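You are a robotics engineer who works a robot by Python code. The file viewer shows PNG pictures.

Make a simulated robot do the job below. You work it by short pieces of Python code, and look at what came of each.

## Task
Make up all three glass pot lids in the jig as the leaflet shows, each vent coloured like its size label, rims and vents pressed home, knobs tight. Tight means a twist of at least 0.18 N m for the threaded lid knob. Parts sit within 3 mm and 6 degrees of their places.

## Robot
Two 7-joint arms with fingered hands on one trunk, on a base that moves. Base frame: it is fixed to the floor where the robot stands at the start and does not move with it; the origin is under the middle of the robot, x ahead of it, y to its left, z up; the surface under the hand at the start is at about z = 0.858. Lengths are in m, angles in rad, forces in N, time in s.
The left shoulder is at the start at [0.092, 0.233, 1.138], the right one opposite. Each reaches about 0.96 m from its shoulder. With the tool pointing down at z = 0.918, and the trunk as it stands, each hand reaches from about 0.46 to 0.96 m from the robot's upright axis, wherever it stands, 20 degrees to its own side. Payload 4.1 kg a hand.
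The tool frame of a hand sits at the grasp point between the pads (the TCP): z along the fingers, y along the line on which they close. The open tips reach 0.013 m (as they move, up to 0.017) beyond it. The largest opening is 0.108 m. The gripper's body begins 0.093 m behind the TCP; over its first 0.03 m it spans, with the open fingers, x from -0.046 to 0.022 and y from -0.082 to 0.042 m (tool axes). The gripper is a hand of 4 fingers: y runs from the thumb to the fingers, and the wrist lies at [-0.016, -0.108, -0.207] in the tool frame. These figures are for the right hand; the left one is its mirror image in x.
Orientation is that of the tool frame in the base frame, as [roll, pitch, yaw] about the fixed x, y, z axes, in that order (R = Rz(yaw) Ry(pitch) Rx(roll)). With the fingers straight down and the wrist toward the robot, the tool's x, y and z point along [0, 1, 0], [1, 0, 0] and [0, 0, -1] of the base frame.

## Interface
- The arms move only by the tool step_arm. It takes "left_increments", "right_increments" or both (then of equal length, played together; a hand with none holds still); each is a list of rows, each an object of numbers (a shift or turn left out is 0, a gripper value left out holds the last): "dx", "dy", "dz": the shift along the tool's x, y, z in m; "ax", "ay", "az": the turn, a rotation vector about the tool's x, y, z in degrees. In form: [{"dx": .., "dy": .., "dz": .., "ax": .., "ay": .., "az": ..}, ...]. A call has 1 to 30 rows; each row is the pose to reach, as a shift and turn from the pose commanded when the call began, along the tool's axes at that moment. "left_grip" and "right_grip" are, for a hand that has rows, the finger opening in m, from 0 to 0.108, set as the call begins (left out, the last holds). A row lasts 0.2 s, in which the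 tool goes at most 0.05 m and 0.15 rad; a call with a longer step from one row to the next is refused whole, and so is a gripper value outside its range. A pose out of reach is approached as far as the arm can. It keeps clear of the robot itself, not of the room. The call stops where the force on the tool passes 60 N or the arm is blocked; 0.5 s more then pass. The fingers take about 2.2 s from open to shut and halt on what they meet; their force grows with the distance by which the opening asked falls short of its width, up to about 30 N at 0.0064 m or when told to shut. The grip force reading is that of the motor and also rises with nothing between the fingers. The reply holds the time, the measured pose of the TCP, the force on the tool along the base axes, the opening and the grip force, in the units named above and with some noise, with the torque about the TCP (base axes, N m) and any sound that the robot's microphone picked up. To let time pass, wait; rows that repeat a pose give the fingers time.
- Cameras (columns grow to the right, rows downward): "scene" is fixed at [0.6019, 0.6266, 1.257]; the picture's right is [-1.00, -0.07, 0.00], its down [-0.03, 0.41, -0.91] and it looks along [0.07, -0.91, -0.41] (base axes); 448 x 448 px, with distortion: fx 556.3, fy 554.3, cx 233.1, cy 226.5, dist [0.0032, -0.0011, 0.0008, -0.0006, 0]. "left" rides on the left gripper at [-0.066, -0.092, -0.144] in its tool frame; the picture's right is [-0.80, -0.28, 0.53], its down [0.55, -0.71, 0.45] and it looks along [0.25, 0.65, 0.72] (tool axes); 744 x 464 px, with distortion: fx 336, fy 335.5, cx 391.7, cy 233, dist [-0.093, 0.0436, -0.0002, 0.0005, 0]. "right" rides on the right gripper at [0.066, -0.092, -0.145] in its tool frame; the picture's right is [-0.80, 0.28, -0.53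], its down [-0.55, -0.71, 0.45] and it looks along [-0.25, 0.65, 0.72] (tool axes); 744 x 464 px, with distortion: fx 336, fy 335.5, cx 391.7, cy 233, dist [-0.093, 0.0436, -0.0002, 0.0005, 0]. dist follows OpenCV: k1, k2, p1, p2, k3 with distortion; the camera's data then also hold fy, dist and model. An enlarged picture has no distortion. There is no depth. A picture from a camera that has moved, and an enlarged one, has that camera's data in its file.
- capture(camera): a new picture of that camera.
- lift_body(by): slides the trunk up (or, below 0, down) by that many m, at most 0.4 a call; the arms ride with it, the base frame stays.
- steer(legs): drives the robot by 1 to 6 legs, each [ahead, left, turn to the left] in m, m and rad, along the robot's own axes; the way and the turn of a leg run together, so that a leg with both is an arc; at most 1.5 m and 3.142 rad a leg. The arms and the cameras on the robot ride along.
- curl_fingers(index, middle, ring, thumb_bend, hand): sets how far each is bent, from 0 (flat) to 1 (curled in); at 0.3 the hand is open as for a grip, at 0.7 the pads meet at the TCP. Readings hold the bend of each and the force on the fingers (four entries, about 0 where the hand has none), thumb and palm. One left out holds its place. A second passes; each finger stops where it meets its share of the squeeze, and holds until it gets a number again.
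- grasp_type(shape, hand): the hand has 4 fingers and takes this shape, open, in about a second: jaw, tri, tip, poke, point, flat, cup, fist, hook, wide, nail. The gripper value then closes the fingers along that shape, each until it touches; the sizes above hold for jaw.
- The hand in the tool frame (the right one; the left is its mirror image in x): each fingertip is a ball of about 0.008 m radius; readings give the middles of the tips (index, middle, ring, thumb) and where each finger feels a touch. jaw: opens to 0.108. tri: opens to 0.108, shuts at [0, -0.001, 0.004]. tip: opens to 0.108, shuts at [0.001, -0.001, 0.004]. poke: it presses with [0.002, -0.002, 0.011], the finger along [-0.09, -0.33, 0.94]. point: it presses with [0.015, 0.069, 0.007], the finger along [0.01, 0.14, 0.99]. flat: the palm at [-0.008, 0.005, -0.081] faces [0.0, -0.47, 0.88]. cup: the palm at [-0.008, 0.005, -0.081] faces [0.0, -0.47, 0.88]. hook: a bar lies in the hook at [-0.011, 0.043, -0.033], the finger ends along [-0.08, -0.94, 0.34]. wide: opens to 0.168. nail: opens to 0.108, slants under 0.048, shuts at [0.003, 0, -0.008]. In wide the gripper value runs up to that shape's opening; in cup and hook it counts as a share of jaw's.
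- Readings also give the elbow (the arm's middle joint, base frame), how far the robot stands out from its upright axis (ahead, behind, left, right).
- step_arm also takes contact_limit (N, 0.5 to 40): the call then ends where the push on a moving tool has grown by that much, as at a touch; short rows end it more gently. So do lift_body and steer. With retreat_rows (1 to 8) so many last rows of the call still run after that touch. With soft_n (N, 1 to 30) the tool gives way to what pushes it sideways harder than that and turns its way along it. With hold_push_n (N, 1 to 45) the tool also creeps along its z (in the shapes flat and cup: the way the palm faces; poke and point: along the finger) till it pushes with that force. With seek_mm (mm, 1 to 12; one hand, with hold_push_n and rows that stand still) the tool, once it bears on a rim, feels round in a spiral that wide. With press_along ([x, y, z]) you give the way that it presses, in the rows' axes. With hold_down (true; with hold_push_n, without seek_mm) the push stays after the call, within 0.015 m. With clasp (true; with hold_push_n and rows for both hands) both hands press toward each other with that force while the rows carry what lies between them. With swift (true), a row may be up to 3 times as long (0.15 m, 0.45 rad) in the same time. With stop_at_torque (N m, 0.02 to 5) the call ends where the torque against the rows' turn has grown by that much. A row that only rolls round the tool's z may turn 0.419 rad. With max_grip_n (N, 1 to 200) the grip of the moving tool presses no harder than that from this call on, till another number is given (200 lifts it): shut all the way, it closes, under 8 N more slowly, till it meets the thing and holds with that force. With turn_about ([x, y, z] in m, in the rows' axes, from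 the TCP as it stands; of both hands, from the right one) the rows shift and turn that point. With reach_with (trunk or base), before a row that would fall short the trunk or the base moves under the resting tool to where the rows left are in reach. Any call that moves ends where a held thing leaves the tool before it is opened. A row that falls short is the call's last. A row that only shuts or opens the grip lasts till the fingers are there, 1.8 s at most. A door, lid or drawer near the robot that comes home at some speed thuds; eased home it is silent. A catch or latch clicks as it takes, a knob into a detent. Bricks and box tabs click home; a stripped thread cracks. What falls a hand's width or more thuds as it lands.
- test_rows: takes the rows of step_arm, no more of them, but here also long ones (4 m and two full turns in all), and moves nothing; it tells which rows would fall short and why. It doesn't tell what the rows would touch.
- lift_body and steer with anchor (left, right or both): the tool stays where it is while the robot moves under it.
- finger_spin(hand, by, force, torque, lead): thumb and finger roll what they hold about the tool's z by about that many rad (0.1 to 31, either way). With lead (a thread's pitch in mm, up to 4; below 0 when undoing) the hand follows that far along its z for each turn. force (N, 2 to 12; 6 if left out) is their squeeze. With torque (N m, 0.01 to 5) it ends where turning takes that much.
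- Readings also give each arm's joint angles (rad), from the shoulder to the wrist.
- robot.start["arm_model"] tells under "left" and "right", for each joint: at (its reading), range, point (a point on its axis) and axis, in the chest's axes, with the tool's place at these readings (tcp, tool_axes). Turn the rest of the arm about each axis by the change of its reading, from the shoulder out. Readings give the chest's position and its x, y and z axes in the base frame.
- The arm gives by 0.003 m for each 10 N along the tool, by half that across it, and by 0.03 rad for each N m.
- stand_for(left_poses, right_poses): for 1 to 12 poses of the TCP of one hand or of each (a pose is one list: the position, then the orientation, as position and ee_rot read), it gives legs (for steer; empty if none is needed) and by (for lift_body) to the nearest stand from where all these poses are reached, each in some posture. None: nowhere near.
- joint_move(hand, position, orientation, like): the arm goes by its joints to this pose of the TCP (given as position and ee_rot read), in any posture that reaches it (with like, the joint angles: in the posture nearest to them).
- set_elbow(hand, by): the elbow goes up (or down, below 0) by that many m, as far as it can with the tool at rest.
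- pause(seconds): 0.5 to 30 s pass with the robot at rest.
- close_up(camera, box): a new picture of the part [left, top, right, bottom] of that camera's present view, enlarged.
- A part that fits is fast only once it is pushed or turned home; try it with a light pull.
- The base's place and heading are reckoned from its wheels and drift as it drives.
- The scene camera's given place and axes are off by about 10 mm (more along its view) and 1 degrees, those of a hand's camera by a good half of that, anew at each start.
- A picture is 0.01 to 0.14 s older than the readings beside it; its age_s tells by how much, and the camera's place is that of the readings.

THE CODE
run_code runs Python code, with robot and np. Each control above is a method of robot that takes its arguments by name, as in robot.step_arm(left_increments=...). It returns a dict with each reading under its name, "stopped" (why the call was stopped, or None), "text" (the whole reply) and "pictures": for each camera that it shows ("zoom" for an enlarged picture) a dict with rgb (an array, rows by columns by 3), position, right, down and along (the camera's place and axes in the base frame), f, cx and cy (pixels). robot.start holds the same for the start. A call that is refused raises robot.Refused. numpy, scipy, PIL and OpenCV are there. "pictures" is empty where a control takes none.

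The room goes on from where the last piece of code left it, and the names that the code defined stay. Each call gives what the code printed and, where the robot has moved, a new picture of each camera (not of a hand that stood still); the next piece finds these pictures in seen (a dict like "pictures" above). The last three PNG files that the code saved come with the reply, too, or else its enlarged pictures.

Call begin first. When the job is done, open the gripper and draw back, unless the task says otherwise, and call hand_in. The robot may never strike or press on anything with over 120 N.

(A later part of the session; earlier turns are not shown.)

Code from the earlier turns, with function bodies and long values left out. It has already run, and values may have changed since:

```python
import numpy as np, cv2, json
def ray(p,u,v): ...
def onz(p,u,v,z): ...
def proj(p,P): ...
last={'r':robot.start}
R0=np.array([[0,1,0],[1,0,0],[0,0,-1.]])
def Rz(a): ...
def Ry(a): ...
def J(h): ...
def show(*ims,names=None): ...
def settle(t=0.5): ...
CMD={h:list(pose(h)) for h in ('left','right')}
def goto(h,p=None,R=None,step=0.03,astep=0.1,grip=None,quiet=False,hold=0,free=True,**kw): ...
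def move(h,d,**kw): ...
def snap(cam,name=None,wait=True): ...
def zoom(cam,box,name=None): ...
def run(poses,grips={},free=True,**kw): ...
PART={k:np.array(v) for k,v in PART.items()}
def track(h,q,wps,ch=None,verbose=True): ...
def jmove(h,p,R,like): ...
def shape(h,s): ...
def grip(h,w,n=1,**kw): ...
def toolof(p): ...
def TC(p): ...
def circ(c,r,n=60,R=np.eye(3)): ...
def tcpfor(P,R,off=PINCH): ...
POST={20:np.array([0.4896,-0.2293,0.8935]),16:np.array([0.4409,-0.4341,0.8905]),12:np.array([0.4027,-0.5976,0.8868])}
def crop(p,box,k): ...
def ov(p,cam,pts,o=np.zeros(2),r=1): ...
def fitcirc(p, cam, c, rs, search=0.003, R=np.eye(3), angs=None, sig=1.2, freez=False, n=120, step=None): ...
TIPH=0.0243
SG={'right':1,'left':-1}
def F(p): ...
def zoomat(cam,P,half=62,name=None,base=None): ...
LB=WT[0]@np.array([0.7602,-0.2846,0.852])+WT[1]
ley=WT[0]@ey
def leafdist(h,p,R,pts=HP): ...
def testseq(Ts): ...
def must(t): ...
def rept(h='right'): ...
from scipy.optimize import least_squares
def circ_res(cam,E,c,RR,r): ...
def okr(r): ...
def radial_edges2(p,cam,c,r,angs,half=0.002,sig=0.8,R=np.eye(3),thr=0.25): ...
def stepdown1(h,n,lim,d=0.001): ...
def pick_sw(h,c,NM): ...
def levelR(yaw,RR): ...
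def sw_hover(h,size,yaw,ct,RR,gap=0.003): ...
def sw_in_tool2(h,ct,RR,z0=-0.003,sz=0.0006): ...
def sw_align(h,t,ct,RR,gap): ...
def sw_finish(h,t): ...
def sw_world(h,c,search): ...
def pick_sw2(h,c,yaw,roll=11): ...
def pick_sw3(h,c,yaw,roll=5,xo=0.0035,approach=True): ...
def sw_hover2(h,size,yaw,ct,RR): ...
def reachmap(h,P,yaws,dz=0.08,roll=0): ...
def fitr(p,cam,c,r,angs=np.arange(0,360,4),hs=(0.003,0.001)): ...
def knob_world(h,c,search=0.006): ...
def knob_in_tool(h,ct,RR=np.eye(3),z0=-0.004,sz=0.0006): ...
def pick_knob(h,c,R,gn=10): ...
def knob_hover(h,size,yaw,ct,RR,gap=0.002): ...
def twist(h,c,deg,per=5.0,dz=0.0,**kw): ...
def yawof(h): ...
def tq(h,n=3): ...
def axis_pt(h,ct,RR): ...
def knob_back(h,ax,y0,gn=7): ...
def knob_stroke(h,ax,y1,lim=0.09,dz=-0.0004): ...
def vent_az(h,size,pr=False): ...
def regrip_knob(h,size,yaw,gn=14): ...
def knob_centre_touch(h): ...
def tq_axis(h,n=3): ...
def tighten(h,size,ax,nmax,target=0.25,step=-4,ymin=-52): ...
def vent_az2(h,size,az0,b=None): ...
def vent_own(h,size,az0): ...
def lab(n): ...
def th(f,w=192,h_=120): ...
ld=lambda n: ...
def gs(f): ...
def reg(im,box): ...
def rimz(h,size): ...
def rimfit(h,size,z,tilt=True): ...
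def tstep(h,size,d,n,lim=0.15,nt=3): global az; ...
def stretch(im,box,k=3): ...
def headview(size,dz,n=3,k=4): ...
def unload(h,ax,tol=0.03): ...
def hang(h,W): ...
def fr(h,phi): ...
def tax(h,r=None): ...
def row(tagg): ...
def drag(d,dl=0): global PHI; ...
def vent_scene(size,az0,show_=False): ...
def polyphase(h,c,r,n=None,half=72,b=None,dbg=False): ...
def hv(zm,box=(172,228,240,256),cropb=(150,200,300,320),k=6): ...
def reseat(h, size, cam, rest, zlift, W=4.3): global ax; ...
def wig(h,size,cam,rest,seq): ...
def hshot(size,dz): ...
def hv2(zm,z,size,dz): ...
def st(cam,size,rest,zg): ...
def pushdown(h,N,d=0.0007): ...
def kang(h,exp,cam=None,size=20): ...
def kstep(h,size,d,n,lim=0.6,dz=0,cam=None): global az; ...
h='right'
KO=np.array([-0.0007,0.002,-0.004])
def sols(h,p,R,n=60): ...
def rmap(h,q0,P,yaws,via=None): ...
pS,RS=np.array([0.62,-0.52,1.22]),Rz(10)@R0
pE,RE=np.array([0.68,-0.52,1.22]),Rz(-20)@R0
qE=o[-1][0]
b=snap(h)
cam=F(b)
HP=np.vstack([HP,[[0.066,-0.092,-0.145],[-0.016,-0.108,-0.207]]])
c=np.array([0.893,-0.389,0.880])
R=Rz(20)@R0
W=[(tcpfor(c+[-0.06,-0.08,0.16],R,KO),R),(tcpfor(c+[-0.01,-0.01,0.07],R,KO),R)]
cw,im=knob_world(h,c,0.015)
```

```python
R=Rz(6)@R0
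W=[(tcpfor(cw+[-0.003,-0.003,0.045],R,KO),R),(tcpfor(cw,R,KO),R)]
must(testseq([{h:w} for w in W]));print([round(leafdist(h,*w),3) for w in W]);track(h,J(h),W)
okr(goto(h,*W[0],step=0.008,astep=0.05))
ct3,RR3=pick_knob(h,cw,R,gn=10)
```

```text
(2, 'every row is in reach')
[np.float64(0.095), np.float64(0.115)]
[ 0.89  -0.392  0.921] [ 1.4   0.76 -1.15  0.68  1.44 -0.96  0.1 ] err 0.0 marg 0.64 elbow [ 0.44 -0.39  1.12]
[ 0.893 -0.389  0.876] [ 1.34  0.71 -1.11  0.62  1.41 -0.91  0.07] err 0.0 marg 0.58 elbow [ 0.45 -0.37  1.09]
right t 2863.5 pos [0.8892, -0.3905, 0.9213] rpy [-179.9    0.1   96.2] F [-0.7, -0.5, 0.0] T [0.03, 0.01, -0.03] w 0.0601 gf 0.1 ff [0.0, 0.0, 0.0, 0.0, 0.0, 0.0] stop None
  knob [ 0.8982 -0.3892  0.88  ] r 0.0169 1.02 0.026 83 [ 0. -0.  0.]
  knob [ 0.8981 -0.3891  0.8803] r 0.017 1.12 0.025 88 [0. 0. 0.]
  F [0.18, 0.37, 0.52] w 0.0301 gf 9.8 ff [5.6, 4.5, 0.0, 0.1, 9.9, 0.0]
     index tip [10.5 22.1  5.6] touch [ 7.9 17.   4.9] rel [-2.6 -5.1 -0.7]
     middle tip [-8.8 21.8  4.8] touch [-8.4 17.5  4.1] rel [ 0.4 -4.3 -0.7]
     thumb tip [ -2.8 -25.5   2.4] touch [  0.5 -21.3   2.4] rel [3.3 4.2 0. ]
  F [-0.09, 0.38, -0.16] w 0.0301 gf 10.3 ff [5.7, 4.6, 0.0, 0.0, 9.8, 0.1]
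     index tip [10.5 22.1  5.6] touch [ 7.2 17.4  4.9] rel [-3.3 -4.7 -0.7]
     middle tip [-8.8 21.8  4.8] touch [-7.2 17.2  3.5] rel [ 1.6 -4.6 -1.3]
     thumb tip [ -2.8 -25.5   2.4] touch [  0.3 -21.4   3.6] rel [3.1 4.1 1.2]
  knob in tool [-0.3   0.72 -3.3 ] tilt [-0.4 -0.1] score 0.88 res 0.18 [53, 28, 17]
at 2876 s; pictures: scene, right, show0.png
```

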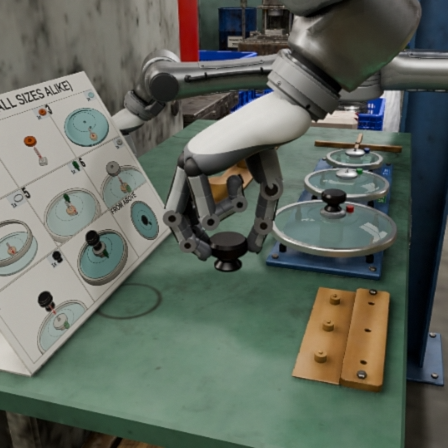

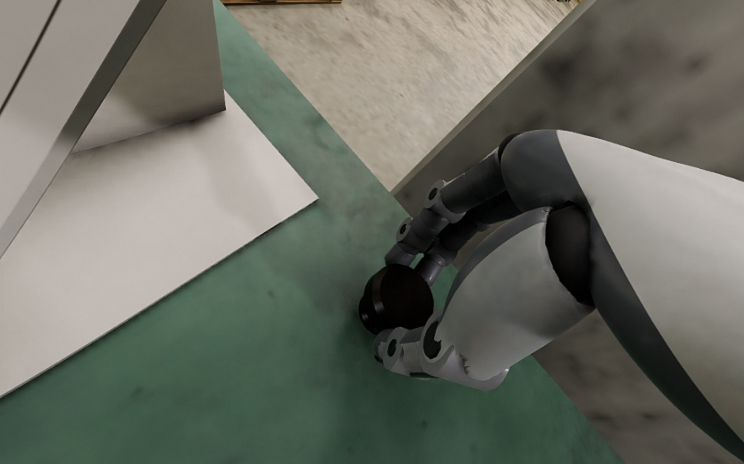

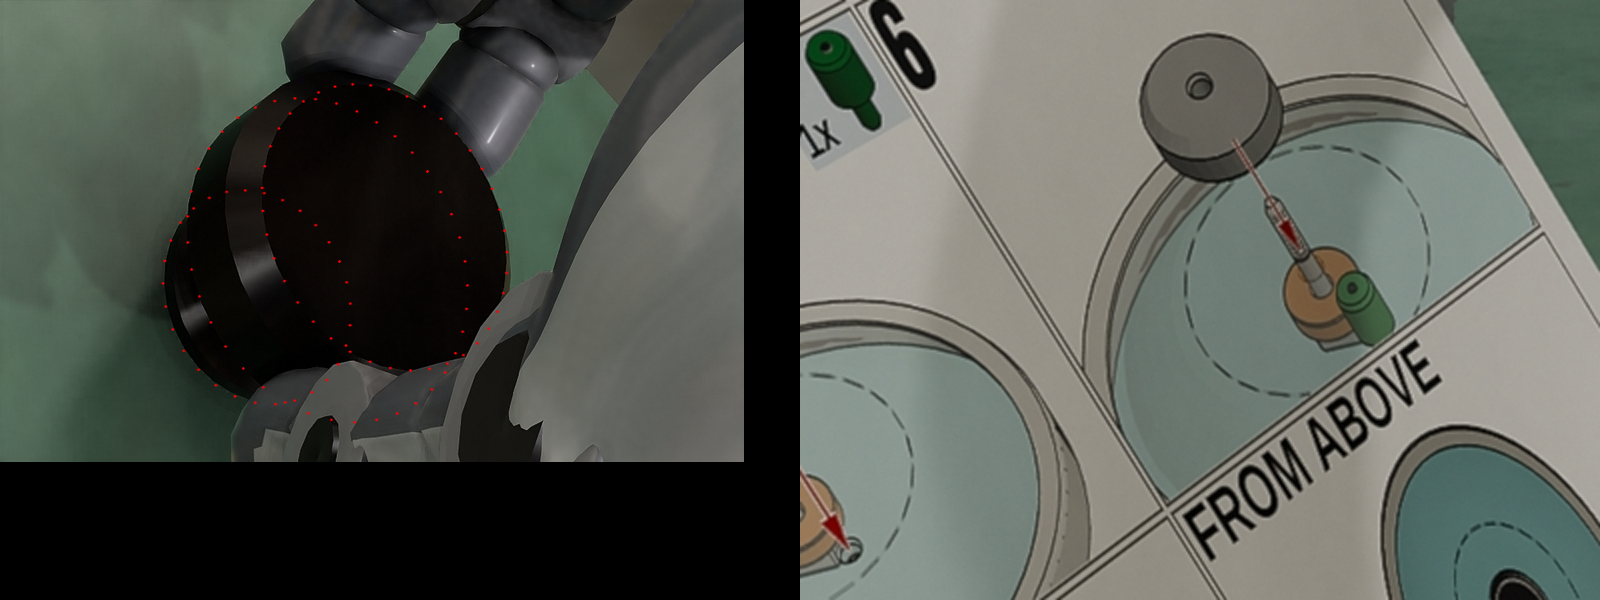

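```python
R=CMD[h][1];p=CMD[h][0]
W=[(p+[-0.02,-0.05,0.04],R),(np.array([0.78,-0.52,1.01]),R),(np.r_[POST[12][:2]+[0.01,-0.03],1.01],Rz(5)@R0)]
must(testseq([{h:w} for w in W]));print([round(leafdist(h,*w),3) for w in W])
okr(goto(h,*W[0],step=0.01,quiet=True));okr(goto(h,*W[1],step=0.02,quiet=True));okr(goto(h,*W[2],step=0.025));print(J(h),last['r']['right_elbow'])
vent_az2(h,12,-140)
t,ct3,RR3,ss=knob_hover(h,12,5,ct3,RR3)
```

```text
(8, 'every row is in reach')
[np.float64(0.118), np.float64(0.188), np.float64(0.47)]
right t 2885.5 pos [0.414, -0.6233, 1.0103] rpy [180.    0.1  95.1] F [1.3, 1.1, -0.4] T [0.05, -0.02, 0.0] w 0.0303 gf 10.1 ff [5.9, 4.2, 0.0, 0.1, 9.8, 0.0] stop None
[ 1.236  2.285 -1.367  2.07   1.976 -0.749 -0.058] [-0.0306, -0.5662, 1.2681]
  vent az -140.9 r 0.0309 1.12 rim [ 0.4061 -0.5972  0.8892] [0.4 0.1]
(3, 'every row is in reach')
  tip [ 0.4005 -0.5939  0.9116] vs [ 0.4042 -0.5959  0.9113] score 0.9 [[27.6, -2.7, 34.7], [27.6, -2.8, 34.8]]
  knob in tool [-0.5   0.9  -3.33] tilt [-1.  -0.7] score 0.99 res 0.16 [52, 29, 17]
at 2893 s; pictures: scene, right, show0.png, show1.png
```

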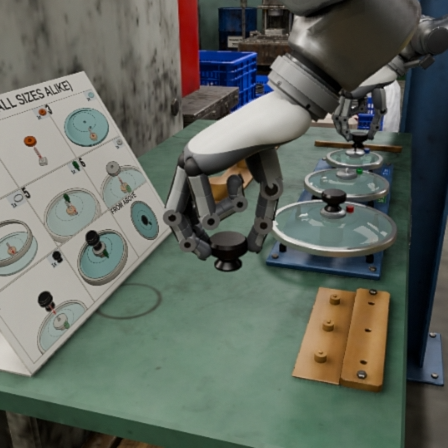

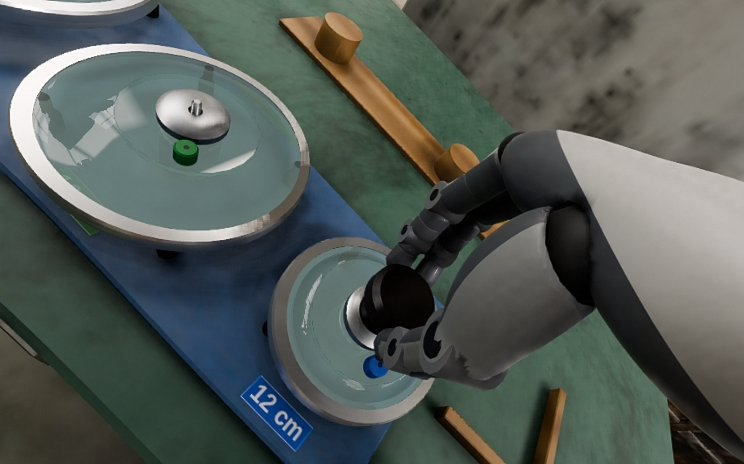

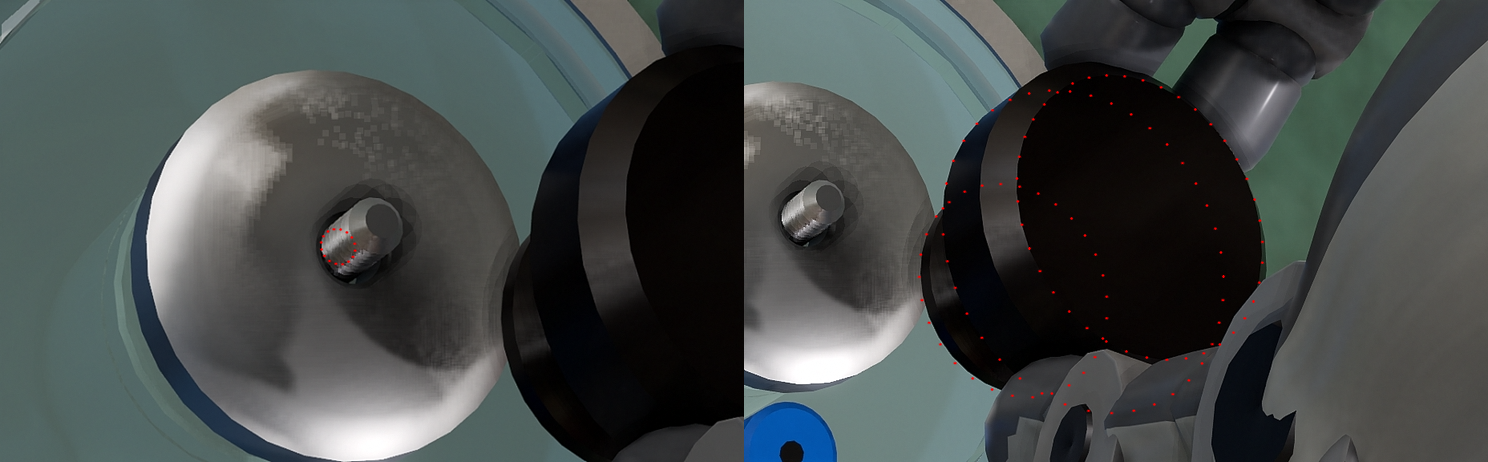

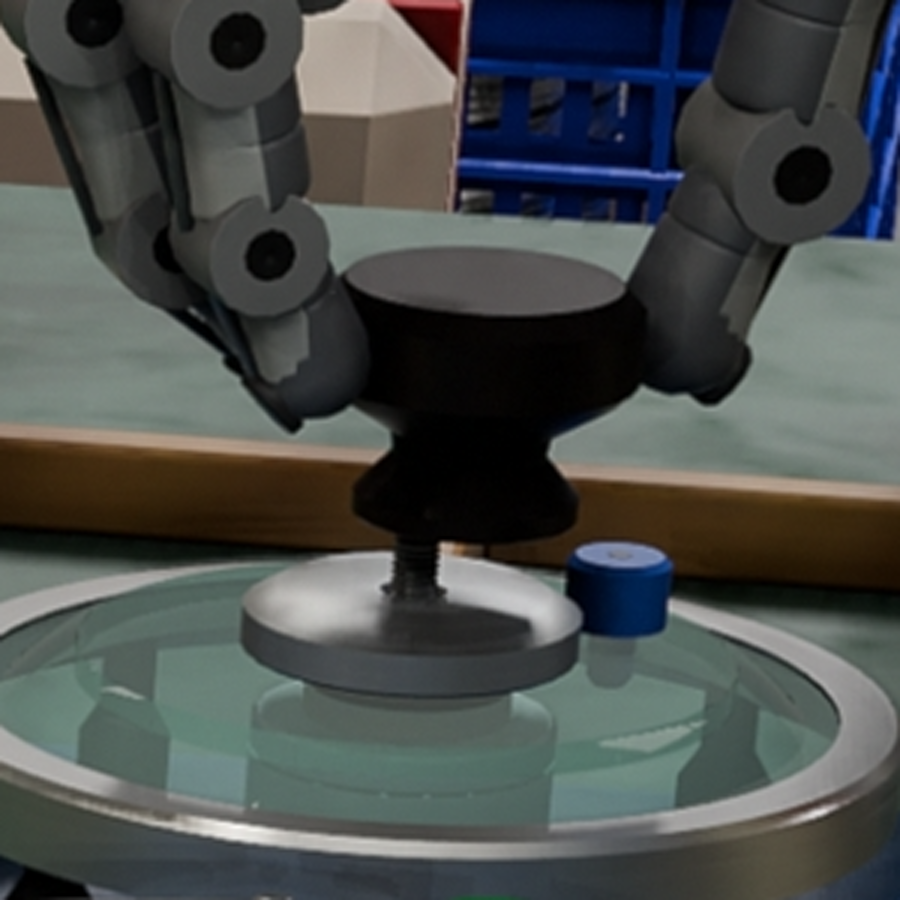

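```python
okr(move(h,[0,0,0.008],step=0.004,quiet=True,free=False))
def sight_tip(h,size,R,hole,side=0.03,up=0.012,search=0.0018):
    tip=POST[size]+[0,0,TIPH];o=-SG[h]*np.r_[R[:2,0],0]*side+[0,0,up]
    a,b=(tcpfor(tip+o+[0,0,0.03],R,hole),R),(tcpfor(tip+o,R,hole),R)
    must(testseq([{h:a},{h:b},{h:(tcpfor(tip-[0,0,0.018],R,hole),R)}]))
    okr(goto(h,*a,step=0.02,astep=0.07,quiet=True));okr(goto(h,*b,step=0.01,quiet=True))
    out=[]
    for k in range(2):
        b_=snap(h);z=zoomat(h,tip,62,base=b_);cam=F(z)
        w,sw=fitcirc(z,cam,tip-[0,0,0.0123],[(0.020,0)],0.005)
        c,sc=fitcirc(z,cam,np.r_[w[:2],tip[2]],[(0.0018,0)],search,n=40)
        P,Rr=toolof(z);out.append(Rr.T@(c-P))
    t=CMD[h][0]+Rr@np.mean(out,0)
    print('  tip',t,'vs',tip,'washer',w,'score',round(sc,2),(np.array(out)*1000).round(1).tolist())
    return t,ov(z,cam,np.vstack([circ(c,0.0018,16),circ(w,0.02,50)]),r=0.7),Rr
t,ct3,RR3,ss=knob_hover(h,12,5,ct3,RR3)
```

```text
(3, 'every row is in reach')
  tip [ 0.4054 -0.5954  0.9115] vs [ 0.4042 -0.5959  0.9113] washer [ 0.4054 -0.5961  0.899 ] score 0.8 [[25.4, 1.8, 35.0], [25.4, 1.8, 35.1]]
  knob in tool [-0.47  0.73 -3.43] tilt [-0.4 -0.7] score 1.0 res 0.14 [55, 29, 17]
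at 2900 s; pictures: scene, right, show0.png, show1.png
```

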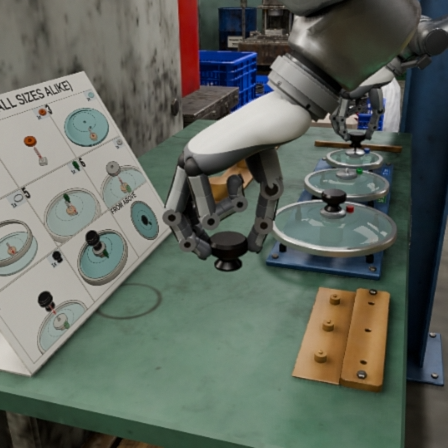

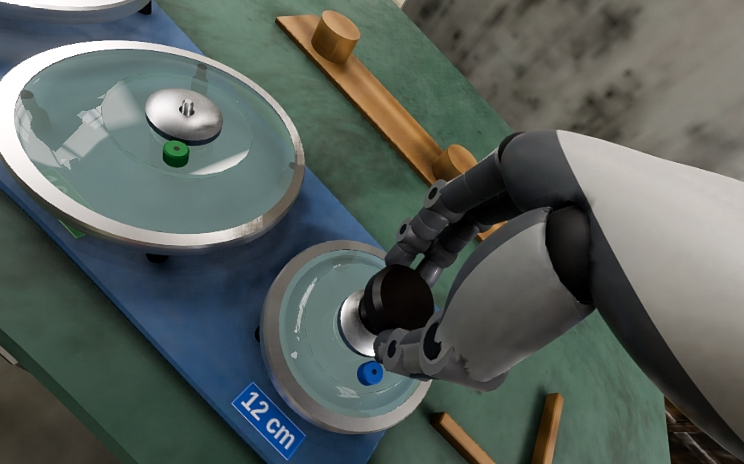

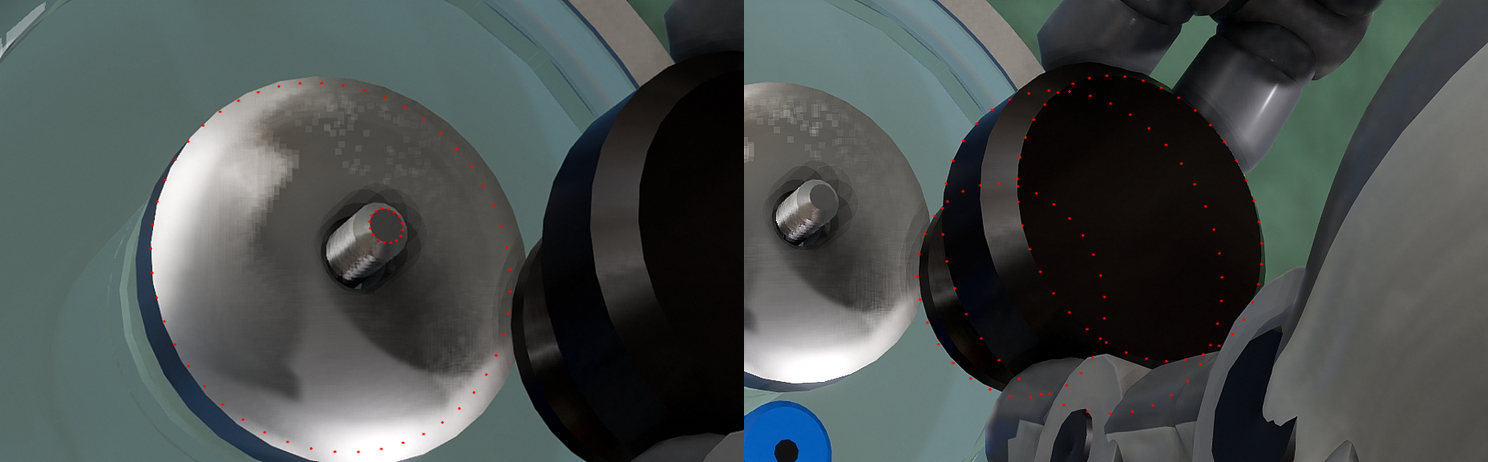

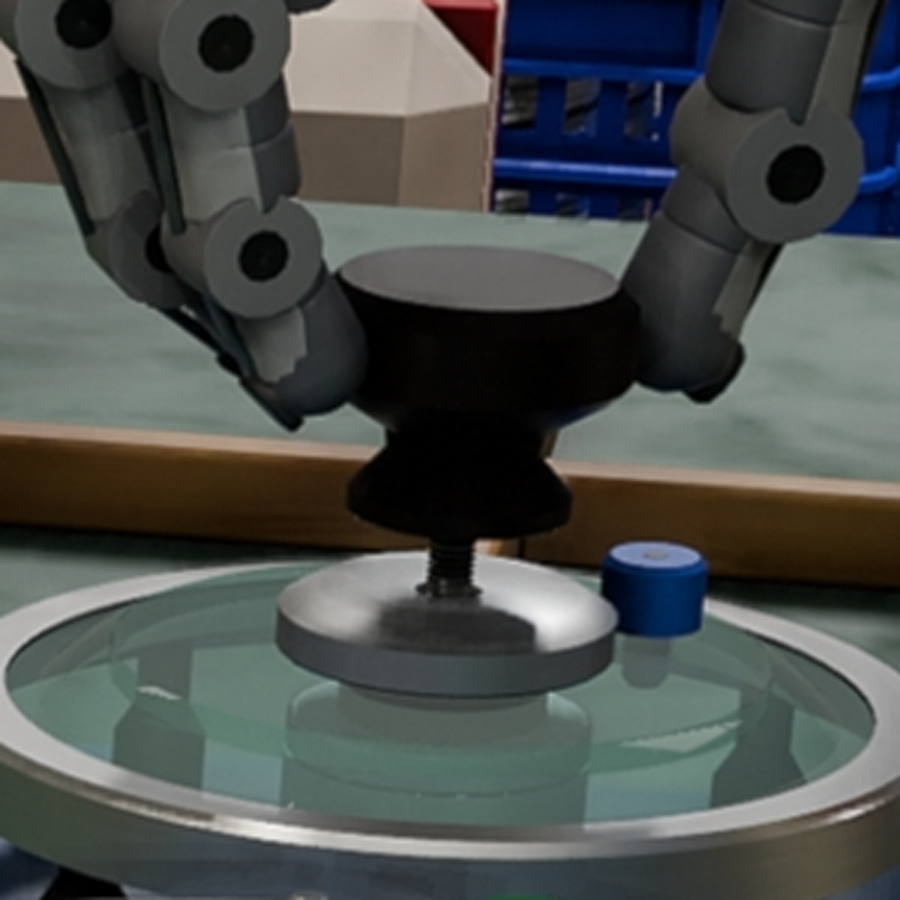

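```python
move(h,[0.0003,0,0],quiet=True,free=False)
z0=CMD[h][0][2];stepdown1(h,10,2.0);print('down',(z0-CMD[h][0][2])*1000);rept(h)
ct3,RR3,im=knob_in_tool(h,ct3,RR3,z0=ct3[2])
s=zoomat('scene',t+[0,0,0.01],38);show(im,crop(s,(74,74,374,374),3))
```

```text
0.9391 [0.16, -0.31, -0.01]
   0.9381 [0.3, 0.21, -0.17]
   0.9371 [0.1, 0.04, -0.3]
   0.9361 [-0.2, 0.03, -0.17]
   0.9351 [0.39, -0.19, -0.42]
   0.9341 [-0.05, 0.19, -0.23]
   0.9331 [0.16, -0.35, -0.39]
   0.9321 [-0.04, -0.51, 1.1]
   0.9311 [-0.21, -0.95, 3.13]
down 9.000000000000007
  F [-0.21, -0.95, 3.13] w 0.0313 gf 9.7 ff [5.9, 3.8, 0.1, 0.0, 9.2, 0.1]
     index tip [ 9.3 21.9  3.2] touch [ 8.1 16.2  4.4] rel [-1.2 -5.7  1.2]
     middle tip [-9.7 21.5  4.3] touch [-8.5 15.8  4. ] rel [ 1.2 -5.7 -0.3]
     thumb tip [ -2.  -26.8   2.6] touch [ -0.4 -21.3   3.1] rel [1.6 5.5 0.5]
  knob in tool [-0.57  0.34 -3.63] tilt [-1.1 -0.6] score 1.01 res 0.18 [55, 29, 17]
at 2913 s; pictures: scene, right, show0.png, show1.png
```

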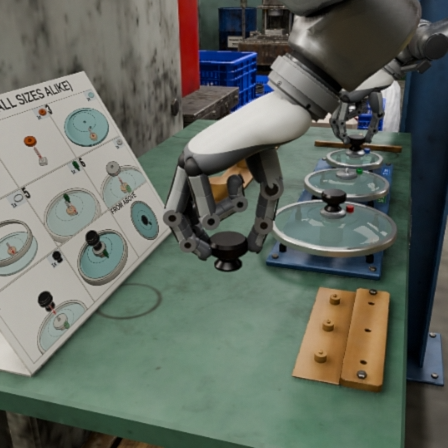

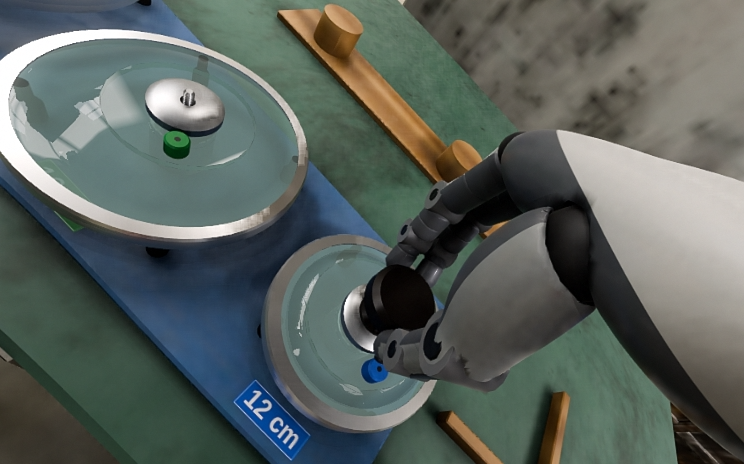

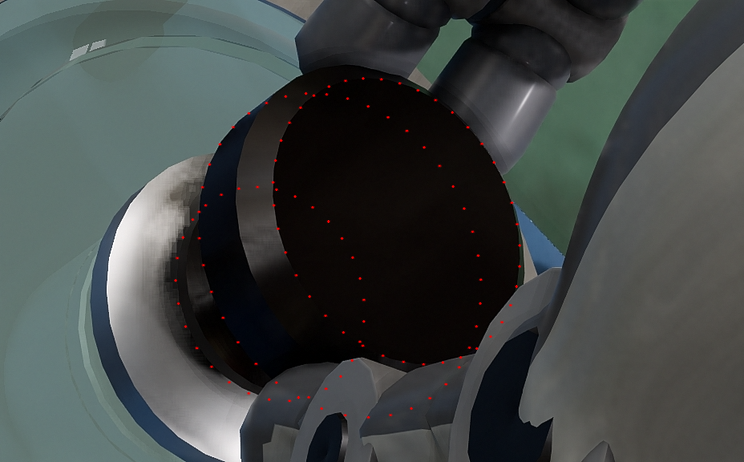

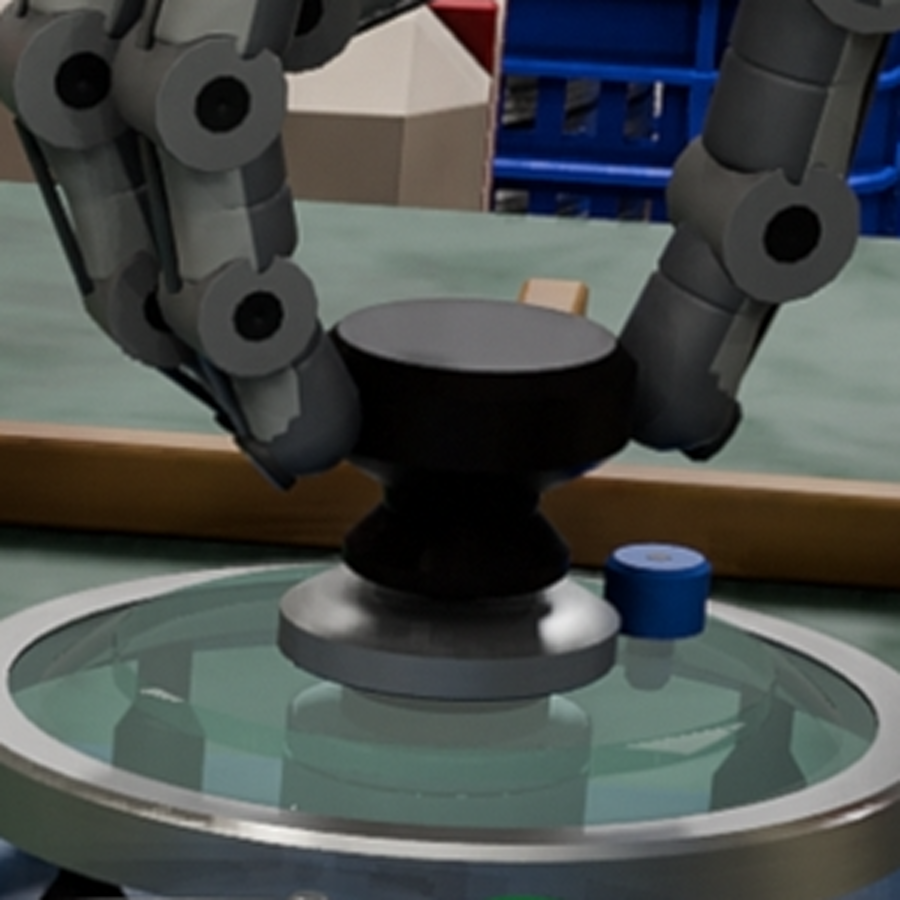

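```python
ax=axis_pt(h,ct3,RR3);print(ax)
p,R=CMD[h];print(testseq([{h:(ax+Rz(a)@(p-ax),Rz(a)@R)} for a in (-25,-50,-75,-95)]))
grip(h,0.0,n=1,max_grip_n=7)
TURN={12:0}
def stroke(h,size,y0,y1,first=False):
    if not first: knob_back(h,ax,y0)
    y=yawof(h);r,T,Fm=knob_stroke(h,ax,y1,dz=-0.001*abs(y1-y)/360);TURN[size]+=y-yawof(h);return r,T,Fm
stroke(h,12,5,-90,True);rept(h)
stroke(h,12,5,-90);rept(h)
s=zoomat('scene',t+[0,0,0.01],38);show(crop(s,(74,74,374,374),3))
```

```text
[ 0.4054 -0.5957  0.9197]
(8, 'every row is in reach')
  yaw -90.0 T [0.    0.03  0.045] F [-1.76 -1.25  3.18] z 0.9308 
  F [-1.59, -1.23, 3.2] w 0.0323 gf 6.6 ff [4.7, 3.3, 0.0, 0.1, 6.8, 0.0]
     index tip [ 9.3 21.9  3.2] touch [ 8.  16.1  3.8] rel [-1.3 -5.8  0.6]
     middle tip [-9.6 21.6  3.5] touch [-8.8 14.9  4.7] rel [ 0.8 -6.7  1.2]
     thumb tip [ -2.  -26.8   2.6] touch [  0.  -21.3   2.6] rel [2.  5.5 0. ]
  yaw -90.0 T [-0.045  0.02   0.04 ] F [-1.44 -0.77  0.68] z 0.9306 
  F [-1.38, -0.79, 0.57] w 0.0333 gf 6.6 ff [4.0, 3.0, 0.0, 0.1, 5.7, 0.0]
     index tip [10.1 23.4  4.4] touch [ 8.3 18.6  4.6] rel [-1.8 -4.8  0.2]
     middle tip [-8.6 23.6  3.8] touch [-6.8 17.6  4. ] rel [ 1.8 -6.   0.2]
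     thumb tip [ -2.3 -26.4   2.7] touch [  0.2 -19.8   2.8] rel [2.5 6.6 0.1]
at 2936 s; pictures: scene, right, show0.png
```

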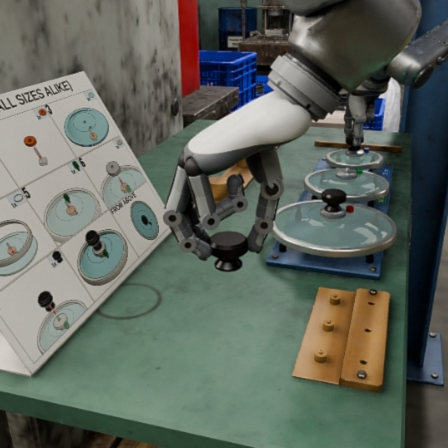

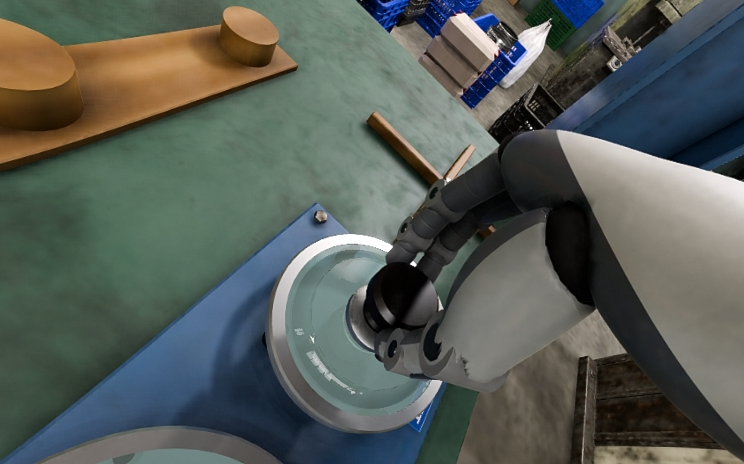

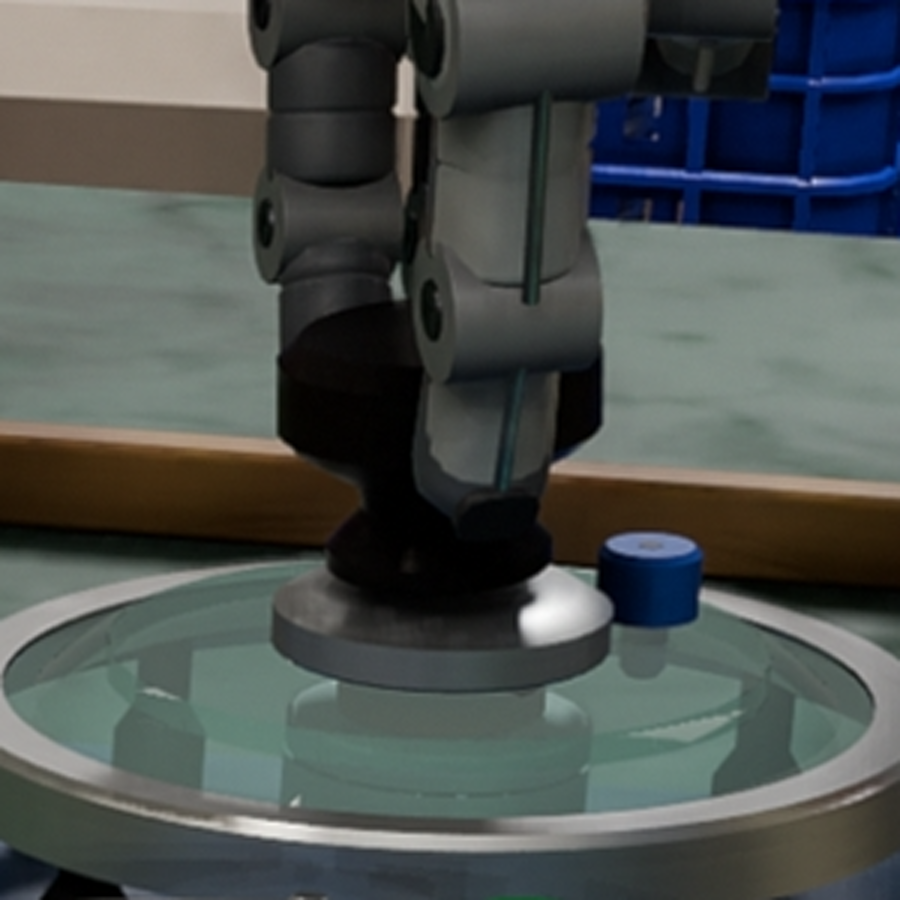

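```python
def knob_tool(h,ct0):
    b=snap(h);u,v=proj(TC(b),ct0+[0,0,0.006]);z=zoom(h,[u-80,v-50,u+80,v+50]);cam=TC(z)
    c1,sc=fitcirc(z,cam,ct0,[(0.017,0),(0.020,0.003)],0.005)
    for hf in (0.001,0.0006):
        E=radial_edges2(z,cam,c1,0.017,np.arange(0,360,3),hf,thr=0.06);D=(np.array([ray(cam,u,v) for u,v in E]),)
        s=least_squares(lambda x:np.r_[circ_res(cam,D,c1+x*1e-3,np.eye(3),0.01696)*4,x*0.02],np.zeros(3),loss='cauchy',f_scale=0.3);c1=c1+s.x*1e-3
    return c1,len(E),round(float(np.median(abs(s.fun[:-3]))),2)
def axis_survey(h,yaws):
    out={}
    for y in yaws:
        okr(twist(h,ax,y-yawof(h),per=10));c1,n,e=knob_tool(h,np.array([-SG[h]*0.0007,0.0005,-0.0045]));w=CMD[h][0]+CMD[h][1]@c1;out[y]=w;print('  ',y,(c1*1000).round(1),n,e,(w*1000).round(1))
    return out
grip(h,0.048,n=2);grip(h,0.048,n=1);settle()
AXS=axis_survey(h,[-90,-65,-42,-18,5]);print(rimfit(h,12,0.889)[:2])
```

```text
-90 [-4.3  1.7 -4.9] 115 0.48 [ 401.8 -597.   935.4]
   -65 [-3.6  0.8 -5.4] 113 0.39 [ 402.9 -597.3  936. ]
   -42 [-3.3  0.9 -6.3] 116 0.49 [ 404.  -598.   936.9]
   -18 [-2.8 -0.2 -5.8] 112 0.43 [ 404.2 -597.6  936.3]
   5 [-1.7  0.3 -5.1] 117 0.37 [ 405.4 -596.7  935.7]
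(array([ 0.4048, -0.596 ,  0.89  ]), array([0.6, 0.4]))
at 2947 s; pictures: scene, right, 5000_zoom.png, 5004_zoom.png, 5008_zoom.png
```

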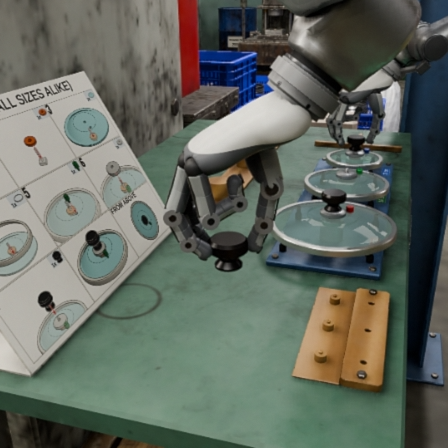

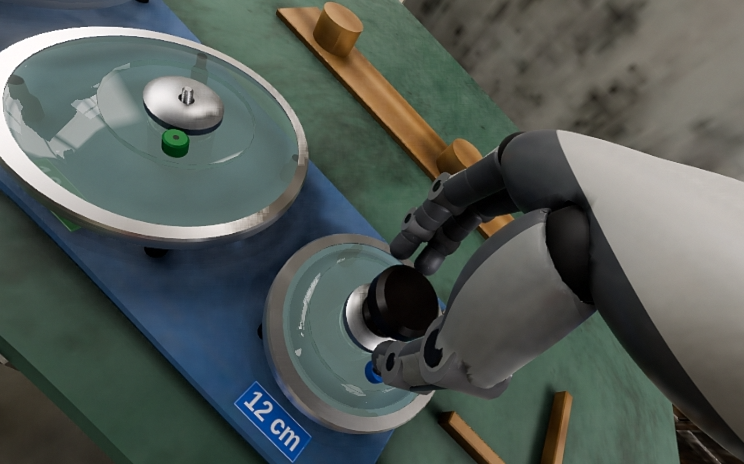

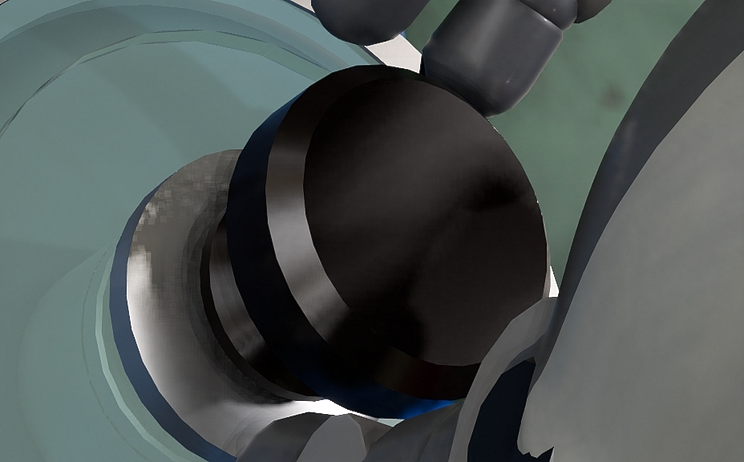

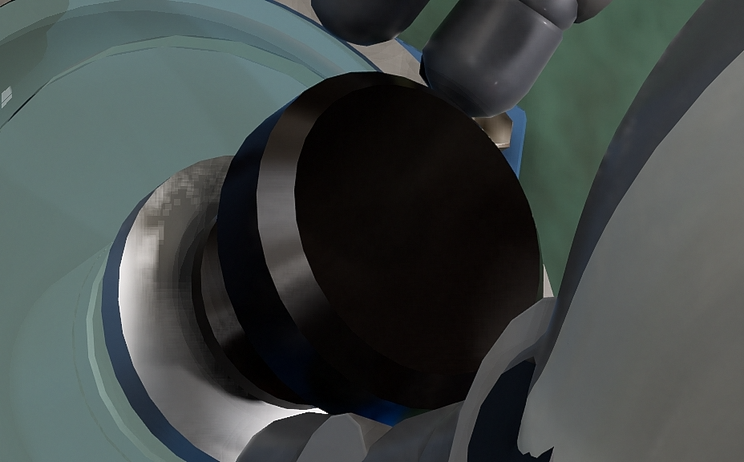

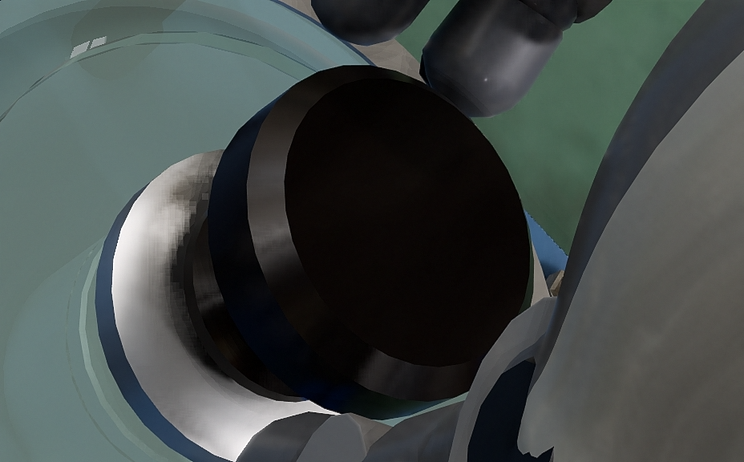

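```python
PATH={}
def setpath(size,S):
    ys=np.array(sorted(S));P=np.array([S[y] for y in ys]);deg=2 if len(ys)>4 else 1
    PATH[size]=dict(x=np.polyfit(ys,P[:,0],deg),y=np.polyfit(ys,P[:,1],deg),z=P[:,2].mean())
def kaxis(size,y): D=PATH[size];return np.array([np.polyval(D['x'],y),np.polyval(D['y'],y),D['z']])
def kpose(h,size,y,dz=0):
    R=Rz(y)@R0;return tcpfor(kaxis(size,y)+[0,0,dz],R,np.array([-SG[h]*0.0007,0.0005,-0.004])),R
def kturn(h,size,y1,per,dz=0,adv=True,**kw):
    y0=yawof(h);n=int(max(1,np.ceil(abs(y1-y0)/per)));ys=np.linspace(y0,y1,n+1)[1:]
    r=run({h:[kpose(h,size,y,dz+(0.001*(y-y0)/360 if adv else 0)) for y in ys]},free=False,**kw)
    if adv: d=yawof(h)-y0;PATH[size]['z']+=0.001*d/360;TURN[size]-=d
    return r
def stroke2(h,size,y0,y1,gn=7,lim=0.08):
    grip(h,0.047,n=2);grip(h,0.047,n=1)
    okr(kturn(h,size,y0,12,adv=False));grip(h,0.0,n=4,max_grip_n=gn);settle()
    r=kturn(h,size,y1,3.4,dz=-0.0004,stop_at_torque=lim);T,Fm,rr=tq_axis(h,2)
    print('  turn',round(TURN[size]),'yaw',round(yawof(h),1),'T',round(T,3),'F',Fm.round(1),'z',round(PATH[size]['z'],4),'stop' if r['stopped'] else '');return r,T
setpath(12,AXS)
for k in range(6):
    r,T=stroke2(h,12,5,-90)
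    if r['stopped'] or T>0.08: break
s=zoomat('scene',t+[0,0,0.01],38);show(crop(s,(74,74,374,374),3));print(knob_tool(h,np.array([-0.0007,0.0005,-0.004])))
```

```text
turn 285 yaw -90.0 T 0.04 F [ 0.8 -2.8  1.2] z 0.9358 
  turn 380 yaw -90.0 T 0.022 F [-0.5 -0.9  0.8] z 0.9355 
  turn 475 yaw -90.0 T 0.016 F [ 0.2 -0.3  0.6] z 0.9353 
  turn 570 yaw -90.0 T 0.046 F [-0.1 -1.8  0.8] z 0.935 
  turn 665 yaw -90.0 T -0.004 F [-0.2 -1.   0.8] z 0.9347 
  turn 760 yaw -90.0 T 0.011 F [ 0.4 -1.2  0.6] z 0.9345 
(array([-0.0003, -0.0004, -0.0058]), 117, 0.29)
at 3030 s; pictures: scene, right, show0.png
```

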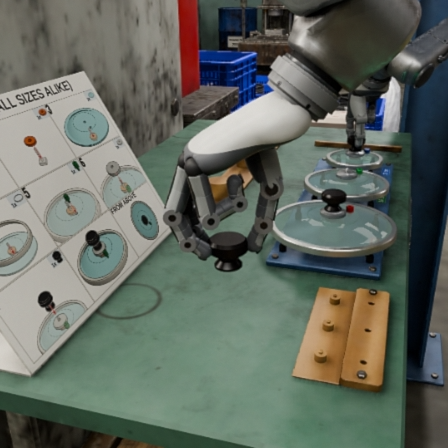

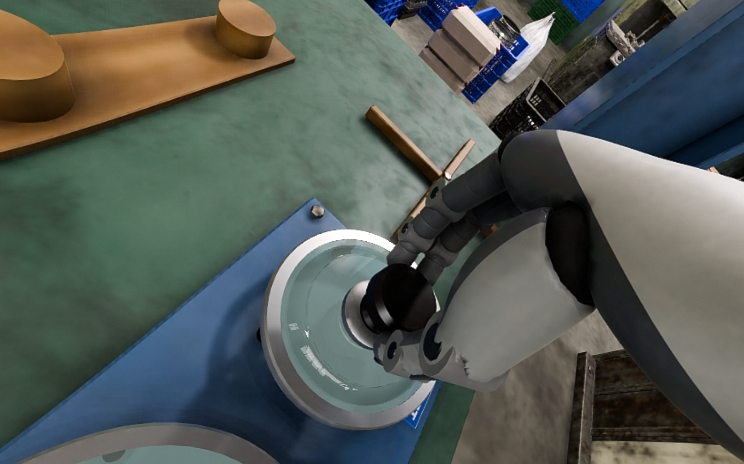

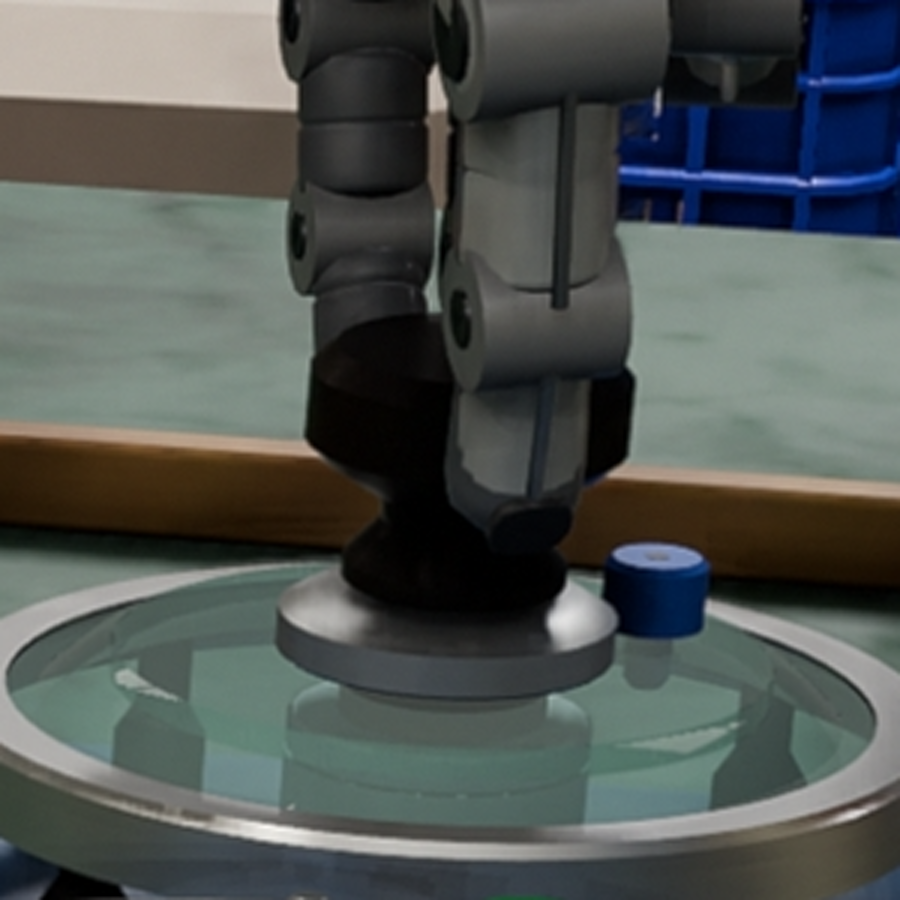

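```python
for k in range(8):
    r,T=stroke2(h,12,5,-90)
    if r['stopped'] or T>0.07: break
s=zoomat('scene',t+[0,0,0.01],38);show(crop(s,(74,74,374,374),3));print(knob_tool(h,np.array([-0.0007,0.0005,-0.004])))
```

```text
turn 855 yaw -90.0 T 0.03 F [ 0.6 -1.5  1.2] z 0.9342 
  turn 950 yaw -90.0 T 0.026 F [-0.  -1.6  0.1] z 0.9339 
  turn 1045 yaw -90.0 T 0.038 F [ 0.9 -2.7  2.9] z 0.9337 
  turn 1140 yaw -90.0 T 0.029 F [-0.5 -1.4  0.2] z 0.9334 
  turn 1235 yaw -90.0 T 0.014 F [ 0.5 -0.5  2.9] z 0.9331 
  turn 1330 yaw -90.0 T 0.058 F [-0.1 -3.1  0. ] z 0.9329 
  ! ['stopped in row 18 (right hand): the torque grew by the amount asked; the commanded pose is now the measured one']
  turn 1388 yaw -52.6 T -0.015 F [-0.2 -0.2  0.1] z 0.9327 stop
(array([ 0.    , -0.0005, -0.0062]), 112, 0.22)
at 3131 s; pictures: scene, right, show0.png
```

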